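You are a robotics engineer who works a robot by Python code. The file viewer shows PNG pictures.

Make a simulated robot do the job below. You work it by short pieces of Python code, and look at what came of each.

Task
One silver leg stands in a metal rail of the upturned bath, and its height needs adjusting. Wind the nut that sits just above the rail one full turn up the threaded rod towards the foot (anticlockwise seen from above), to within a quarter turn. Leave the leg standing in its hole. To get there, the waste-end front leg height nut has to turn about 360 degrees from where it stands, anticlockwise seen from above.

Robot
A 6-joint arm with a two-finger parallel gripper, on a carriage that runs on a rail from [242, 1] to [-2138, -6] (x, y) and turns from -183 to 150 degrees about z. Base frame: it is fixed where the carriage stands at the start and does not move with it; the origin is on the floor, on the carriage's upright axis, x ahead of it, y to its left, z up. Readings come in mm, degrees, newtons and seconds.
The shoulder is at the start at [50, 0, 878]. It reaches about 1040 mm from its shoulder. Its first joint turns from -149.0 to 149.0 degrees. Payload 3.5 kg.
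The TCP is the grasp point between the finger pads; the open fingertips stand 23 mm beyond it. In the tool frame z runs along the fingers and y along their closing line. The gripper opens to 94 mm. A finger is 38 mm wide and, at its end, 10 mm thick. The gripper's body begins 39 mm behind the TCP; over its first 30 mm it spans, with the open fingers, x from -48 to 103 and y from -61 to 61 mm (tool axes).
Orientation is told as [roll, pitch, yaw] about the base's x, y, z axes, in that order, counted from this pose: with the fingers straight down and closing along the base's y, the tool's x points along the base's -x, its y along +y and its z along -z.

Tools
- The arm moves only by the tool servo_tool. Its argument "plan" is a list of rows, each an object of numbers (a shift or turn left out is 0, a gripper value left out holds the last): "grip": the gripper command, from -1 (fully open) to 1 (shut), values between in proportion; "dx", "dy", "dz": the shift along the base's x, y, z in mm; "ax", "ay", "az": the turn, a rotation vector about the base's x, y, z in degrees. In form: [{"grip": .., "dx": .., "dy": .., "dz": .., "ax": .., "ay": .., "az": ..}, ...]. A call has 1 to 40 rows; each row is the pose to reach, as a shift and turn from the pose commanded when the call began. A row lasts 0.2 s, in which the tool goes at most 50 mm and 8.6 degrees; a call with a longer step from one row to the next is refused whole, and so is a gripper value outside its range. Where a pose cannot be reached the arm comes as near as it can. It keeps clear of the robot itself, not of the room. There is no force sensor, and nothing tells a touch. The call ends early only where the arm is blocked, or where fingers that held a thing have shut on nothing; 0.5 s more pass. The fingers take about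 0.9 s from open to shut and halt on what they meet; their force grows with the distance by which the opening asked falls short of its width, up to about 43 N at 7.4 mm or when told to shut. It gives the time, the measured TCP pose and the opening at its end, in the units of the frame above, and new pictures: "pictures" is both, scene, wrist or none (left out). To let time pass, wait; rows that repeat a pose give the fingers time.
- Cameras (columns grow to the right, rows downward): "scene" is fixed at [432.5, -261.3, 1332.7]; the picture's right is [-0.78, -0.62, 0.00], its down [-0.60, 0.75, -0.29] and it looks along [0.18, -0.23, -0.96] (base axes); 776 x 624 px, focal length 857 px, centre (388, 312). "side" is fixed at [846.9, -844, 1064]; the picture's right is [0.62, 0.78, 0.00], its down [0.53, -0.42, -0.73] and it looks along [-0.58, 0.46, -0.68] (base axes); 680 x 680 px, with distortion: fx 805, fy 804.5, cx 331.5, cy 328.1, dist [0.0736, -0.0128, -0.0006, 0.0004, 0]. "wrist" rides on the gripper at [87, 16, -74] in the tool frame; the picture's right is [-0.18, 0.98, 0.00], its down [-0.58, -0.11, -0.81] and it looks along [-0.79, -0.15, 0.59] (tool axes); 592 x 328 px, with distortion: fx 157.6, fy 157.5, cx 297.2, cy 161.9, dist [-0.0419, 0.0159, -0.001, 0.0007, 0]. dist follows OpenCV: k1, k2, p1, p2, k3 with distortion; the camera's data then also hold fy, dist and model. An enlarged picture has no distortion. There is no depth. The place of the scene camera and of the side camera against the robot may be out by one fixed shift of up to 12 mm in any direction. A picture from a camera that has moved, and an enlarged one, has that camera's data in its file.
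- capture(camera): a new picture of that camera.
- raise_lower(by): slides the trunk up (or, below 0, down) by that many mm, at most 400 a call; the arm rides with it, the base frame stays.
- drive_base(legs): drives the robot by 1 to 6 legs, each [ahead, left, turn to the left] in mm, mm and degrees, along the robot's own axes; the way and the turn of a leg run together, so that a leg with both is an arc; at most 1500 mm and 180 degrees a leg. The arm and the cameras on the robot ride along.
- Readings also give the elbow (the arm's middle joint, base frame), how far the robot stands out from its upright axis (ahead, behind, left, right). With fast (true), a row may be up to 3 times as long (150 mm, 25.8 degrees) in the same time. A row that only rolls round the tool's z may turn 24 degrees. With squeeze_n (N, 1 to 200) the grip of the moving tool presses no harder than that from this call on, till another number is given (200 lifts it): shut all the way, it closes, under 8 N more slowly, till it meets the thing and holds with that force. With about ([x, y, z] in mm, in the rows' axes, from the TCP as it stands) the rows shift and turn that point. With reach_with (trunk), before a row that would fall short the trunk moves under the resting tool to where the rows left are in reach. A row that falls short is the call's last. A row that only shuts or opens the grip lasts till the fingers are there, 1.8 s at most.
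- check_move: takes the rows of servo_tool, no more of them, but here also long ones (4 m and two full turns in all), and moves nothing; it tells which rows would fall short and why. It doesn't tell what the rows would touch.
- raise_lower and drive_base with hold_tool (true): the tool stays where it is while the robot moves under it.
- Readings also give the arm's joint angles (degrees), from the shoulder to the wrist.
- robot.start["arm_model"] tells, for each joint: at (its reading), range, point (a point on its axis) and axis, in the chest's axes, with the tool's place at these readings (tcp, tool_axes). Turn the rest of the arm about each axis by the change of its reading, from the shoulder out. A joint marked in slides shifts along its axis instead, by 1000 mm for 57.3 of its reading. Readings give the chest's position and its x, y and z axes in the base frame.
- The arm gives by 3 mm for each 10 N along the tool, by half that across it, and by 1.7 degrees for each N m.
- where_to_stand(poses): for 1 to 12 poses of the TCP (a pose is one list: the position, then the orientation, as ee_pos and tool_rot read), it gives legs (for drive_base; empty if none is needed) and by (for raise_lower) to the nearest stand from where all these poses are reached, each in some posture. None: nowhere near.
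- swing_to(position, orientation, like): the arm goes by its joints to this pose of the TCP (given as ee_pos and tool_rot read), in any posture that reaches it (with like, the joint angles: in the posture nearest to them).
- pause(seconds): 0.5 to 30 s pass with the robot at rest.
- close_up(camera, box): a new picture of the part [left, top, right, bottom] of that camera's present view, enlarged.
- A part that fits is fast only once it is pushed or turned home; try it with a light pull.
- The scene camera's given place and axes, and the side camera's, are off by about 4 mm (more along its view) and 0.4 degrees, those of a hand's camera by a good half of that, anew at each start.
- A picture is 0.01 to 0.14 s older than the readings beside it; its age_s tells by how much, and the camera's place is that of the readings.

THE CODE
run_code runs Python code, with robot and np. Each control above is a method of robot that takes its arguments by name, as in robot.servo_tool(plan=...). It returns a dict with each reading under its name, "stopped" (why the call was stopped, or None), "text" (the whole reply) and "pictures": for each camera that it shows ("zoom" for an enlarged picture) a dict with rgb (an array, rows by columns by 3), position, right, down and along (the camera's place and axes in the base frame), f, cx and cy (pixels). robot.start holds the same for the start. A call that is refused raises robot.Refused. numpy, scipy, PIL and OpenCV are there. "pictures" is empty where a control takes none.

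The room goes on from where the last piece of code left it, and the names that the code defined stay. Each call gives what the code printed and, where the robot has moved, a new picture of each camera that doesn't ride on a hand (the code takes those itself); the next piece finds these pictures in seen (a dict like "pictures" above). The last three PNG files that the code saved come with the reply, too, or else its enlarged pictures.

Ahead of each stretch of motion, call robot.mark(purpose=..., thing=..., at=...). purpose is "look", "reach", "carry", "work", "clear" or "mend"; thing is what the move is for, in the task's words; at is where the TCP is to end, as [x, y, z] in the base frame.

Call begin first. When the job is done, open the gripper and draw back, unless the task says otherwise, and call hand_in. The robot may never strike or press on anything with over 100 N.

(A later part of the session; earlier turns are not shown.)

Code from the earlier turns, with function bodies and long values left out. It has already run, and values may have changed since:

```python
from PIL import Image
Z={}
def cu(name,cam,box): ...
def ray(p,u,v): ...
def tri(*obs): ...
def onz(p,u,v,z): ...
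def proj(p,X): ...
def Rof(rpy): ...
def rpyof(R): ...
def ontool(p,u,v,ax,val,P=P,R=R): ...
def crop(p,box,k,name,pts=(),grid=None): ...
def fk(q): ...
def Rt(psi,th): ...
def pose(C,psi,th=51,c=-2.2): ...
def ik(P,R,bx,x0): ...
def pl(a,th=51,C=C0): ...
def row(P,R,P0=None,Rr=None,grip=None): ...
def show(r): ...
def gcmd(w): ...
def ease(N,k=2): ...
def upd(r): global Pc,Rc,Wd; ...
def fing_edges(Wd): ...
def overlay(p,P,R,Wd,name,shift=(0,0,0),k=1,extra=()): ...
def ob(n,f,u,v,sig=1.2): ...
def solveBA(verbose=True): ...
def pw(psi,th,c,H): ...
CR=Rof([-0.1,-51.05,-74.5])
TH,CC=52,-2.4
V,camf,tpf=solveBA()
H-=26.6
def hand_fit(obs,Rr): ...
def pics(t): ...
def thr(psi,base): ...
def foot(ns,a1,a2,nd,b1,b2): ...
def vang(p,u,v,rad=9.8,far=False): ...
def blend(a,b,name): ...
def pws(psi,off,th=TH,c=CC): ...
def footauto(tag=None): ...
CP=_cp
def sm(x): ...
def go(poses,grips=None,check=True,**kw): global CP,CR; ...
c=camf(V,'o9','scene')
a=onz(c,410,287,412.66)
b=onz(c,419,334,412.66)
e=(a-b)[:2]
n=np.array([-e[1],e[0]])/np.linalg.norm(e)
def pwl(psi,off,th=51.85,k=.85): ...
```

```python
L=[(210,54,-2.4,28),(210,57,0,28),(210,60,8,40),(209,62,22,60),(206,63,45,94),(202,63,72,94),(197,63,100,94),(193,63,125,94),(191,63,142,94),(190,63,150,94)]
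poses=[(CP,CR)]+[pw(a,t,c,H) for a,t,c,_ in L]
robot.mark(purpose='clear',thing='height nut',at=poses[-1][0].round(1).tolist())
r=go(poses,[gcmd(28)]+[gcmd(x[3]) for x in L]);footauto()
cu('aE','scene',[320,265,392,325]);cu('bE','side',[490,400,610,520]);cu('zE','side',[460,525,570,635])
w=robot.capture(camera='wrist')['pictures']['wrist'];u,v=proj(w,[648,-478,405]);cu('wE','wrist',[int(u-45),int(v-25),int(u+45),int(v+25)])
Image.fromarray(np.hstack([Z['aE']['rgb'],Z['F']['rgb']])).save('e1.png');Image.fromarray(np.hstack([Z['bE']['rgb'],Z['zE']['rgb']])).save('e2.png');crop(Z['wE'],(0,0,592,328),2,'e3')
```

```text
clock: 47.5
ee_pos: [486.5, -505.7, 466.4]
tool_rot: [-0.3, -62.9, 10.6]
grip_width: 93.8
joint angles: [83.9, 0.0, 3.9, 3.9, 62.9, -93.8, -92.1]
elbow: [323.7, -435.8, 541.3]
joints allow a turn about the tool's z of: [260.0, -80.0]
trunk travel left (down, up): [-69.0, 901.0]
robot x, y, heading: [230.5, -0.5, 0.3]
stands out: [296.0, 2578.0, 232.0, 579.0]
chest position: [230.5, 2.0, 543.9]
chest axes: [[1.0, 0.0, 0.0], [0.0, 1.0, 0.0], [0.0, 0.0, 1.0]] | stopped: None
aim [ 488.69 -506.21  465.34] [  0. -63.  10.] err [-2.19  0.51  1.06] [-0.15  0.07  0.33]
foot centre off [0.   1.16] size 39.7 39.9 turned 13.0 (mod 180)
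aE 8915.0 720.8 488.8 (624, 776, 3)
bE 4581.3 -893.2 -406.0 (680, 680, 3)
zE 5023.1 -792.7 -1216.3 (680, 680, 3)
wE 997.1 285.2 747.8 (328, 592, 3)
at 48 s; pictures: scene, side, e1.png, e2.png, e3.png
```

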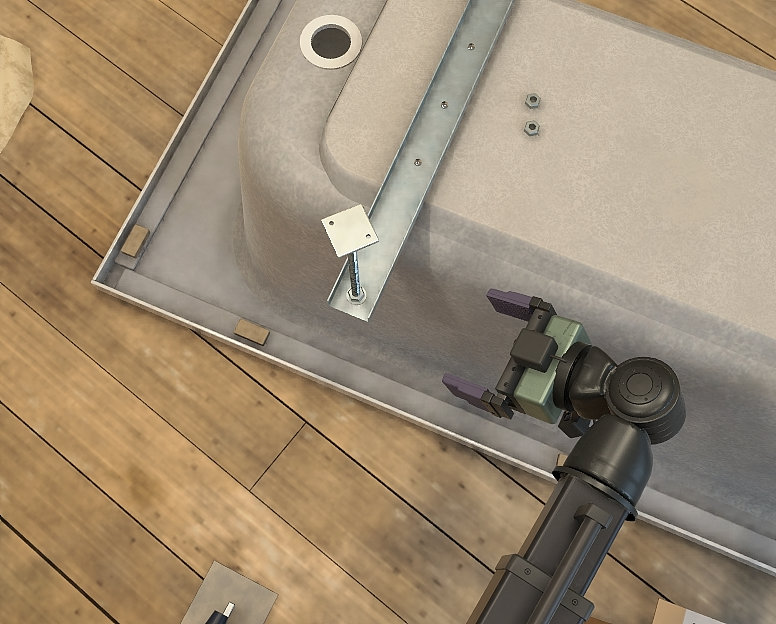

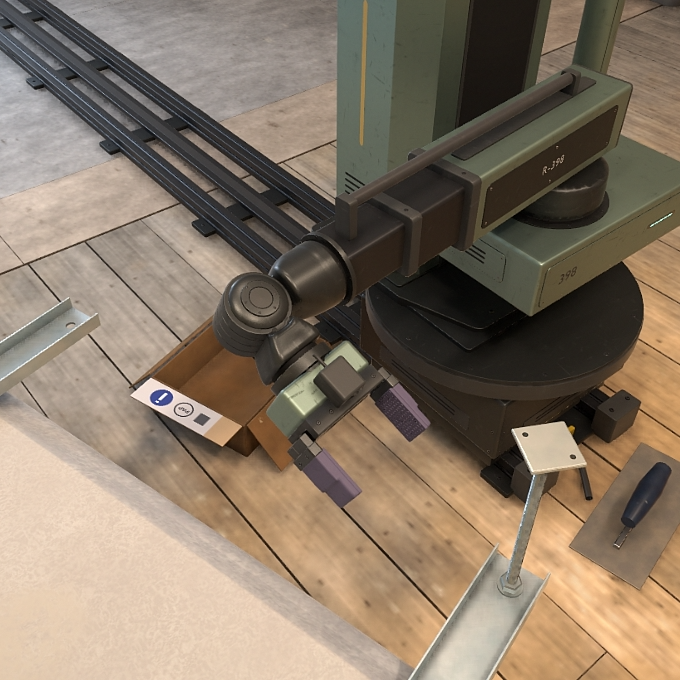

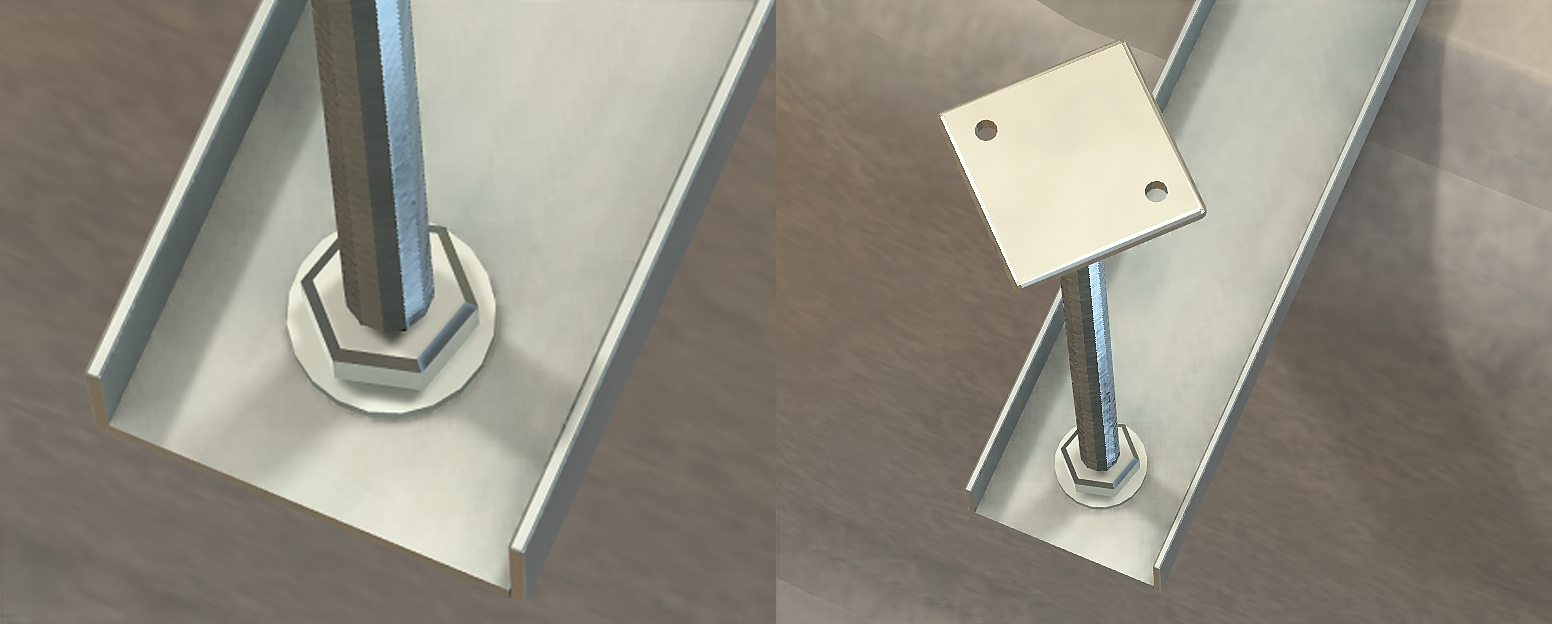

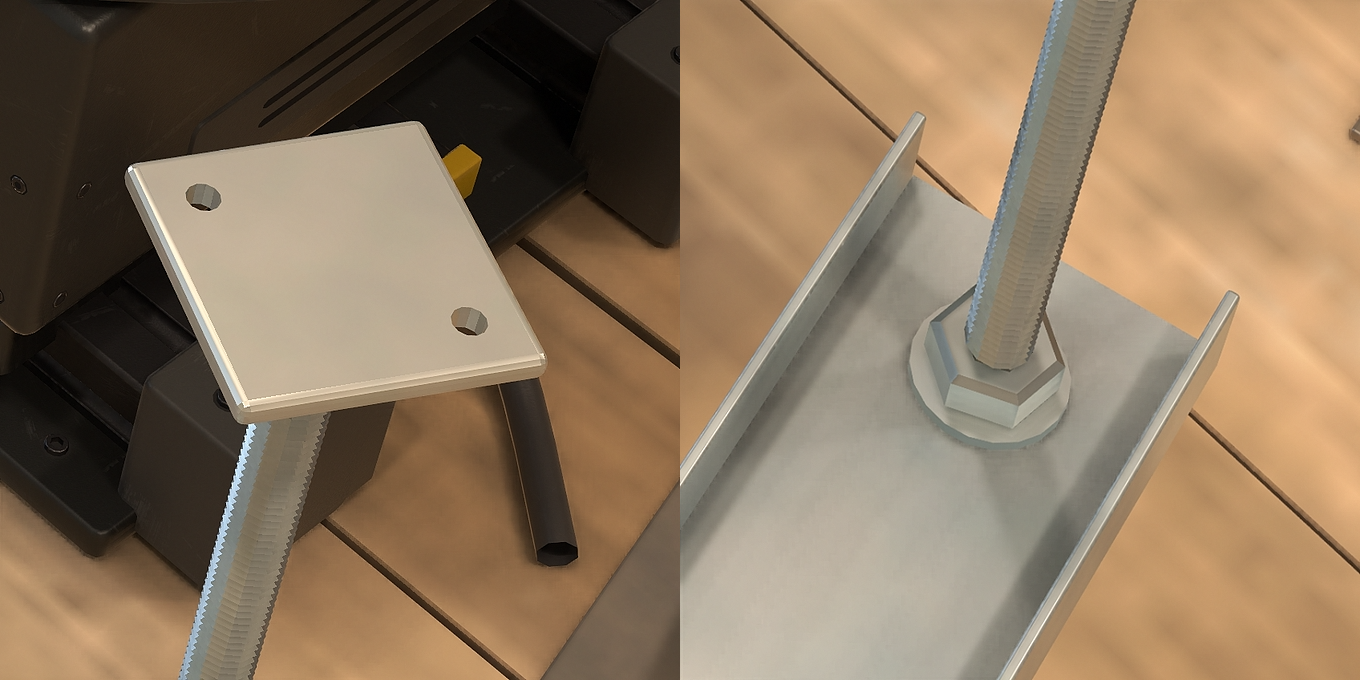

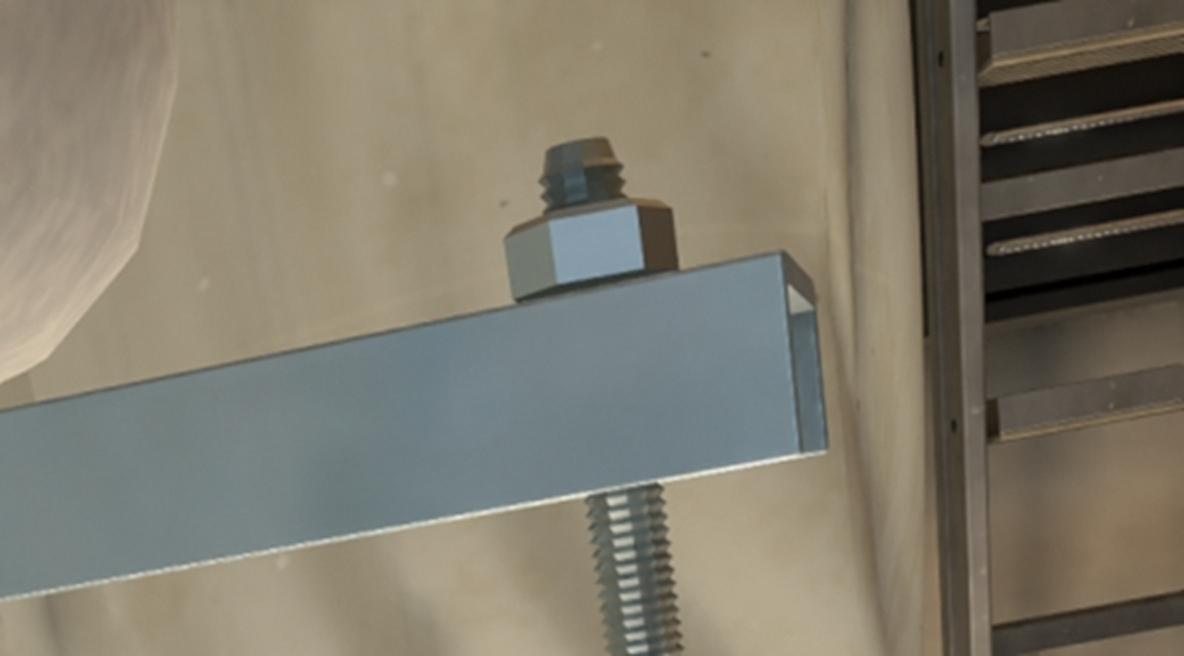

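```python
foot('z1',(221,109),(373,203),'b',(452,334),(216,174))
foot('F',(210,130),(380,191),'bE',(469,321),(203,197))
c=camf(V,'aE','scene');X=np.array([onz(c,*v,412.66) for v in [(301,280),(333,360),(420,372),(476,305),(445,227)]])[:,:2];m=(X[0]+X[3]+X[1]+X[4])/4
print(m,np.degrees(np.arctan2(*(X-m).T[::-1]))%60)
print('nut corner z',tri((c,476,305),(camf(V,'zE','side'),250,322))[0],tri((c,301,280),(camf(V,'zE','side'),384,367))[0])
```

```text
foot centre [ 648.1  -478.16  602.05] angle 5.1
foot centre [ 648.24 -477.55  600.6 ] angle 17.5
[ 648.21 -477.33] [29.75 30.57 29.56 30.26 29.87]
nut corner z [ 639.78 -482.19  412.82] [ 656.64 -472.48  412.77]
at 48 s; pictures: none, as the robot has not moved
```

Request:
hand_in()

```text
Handed in.
```

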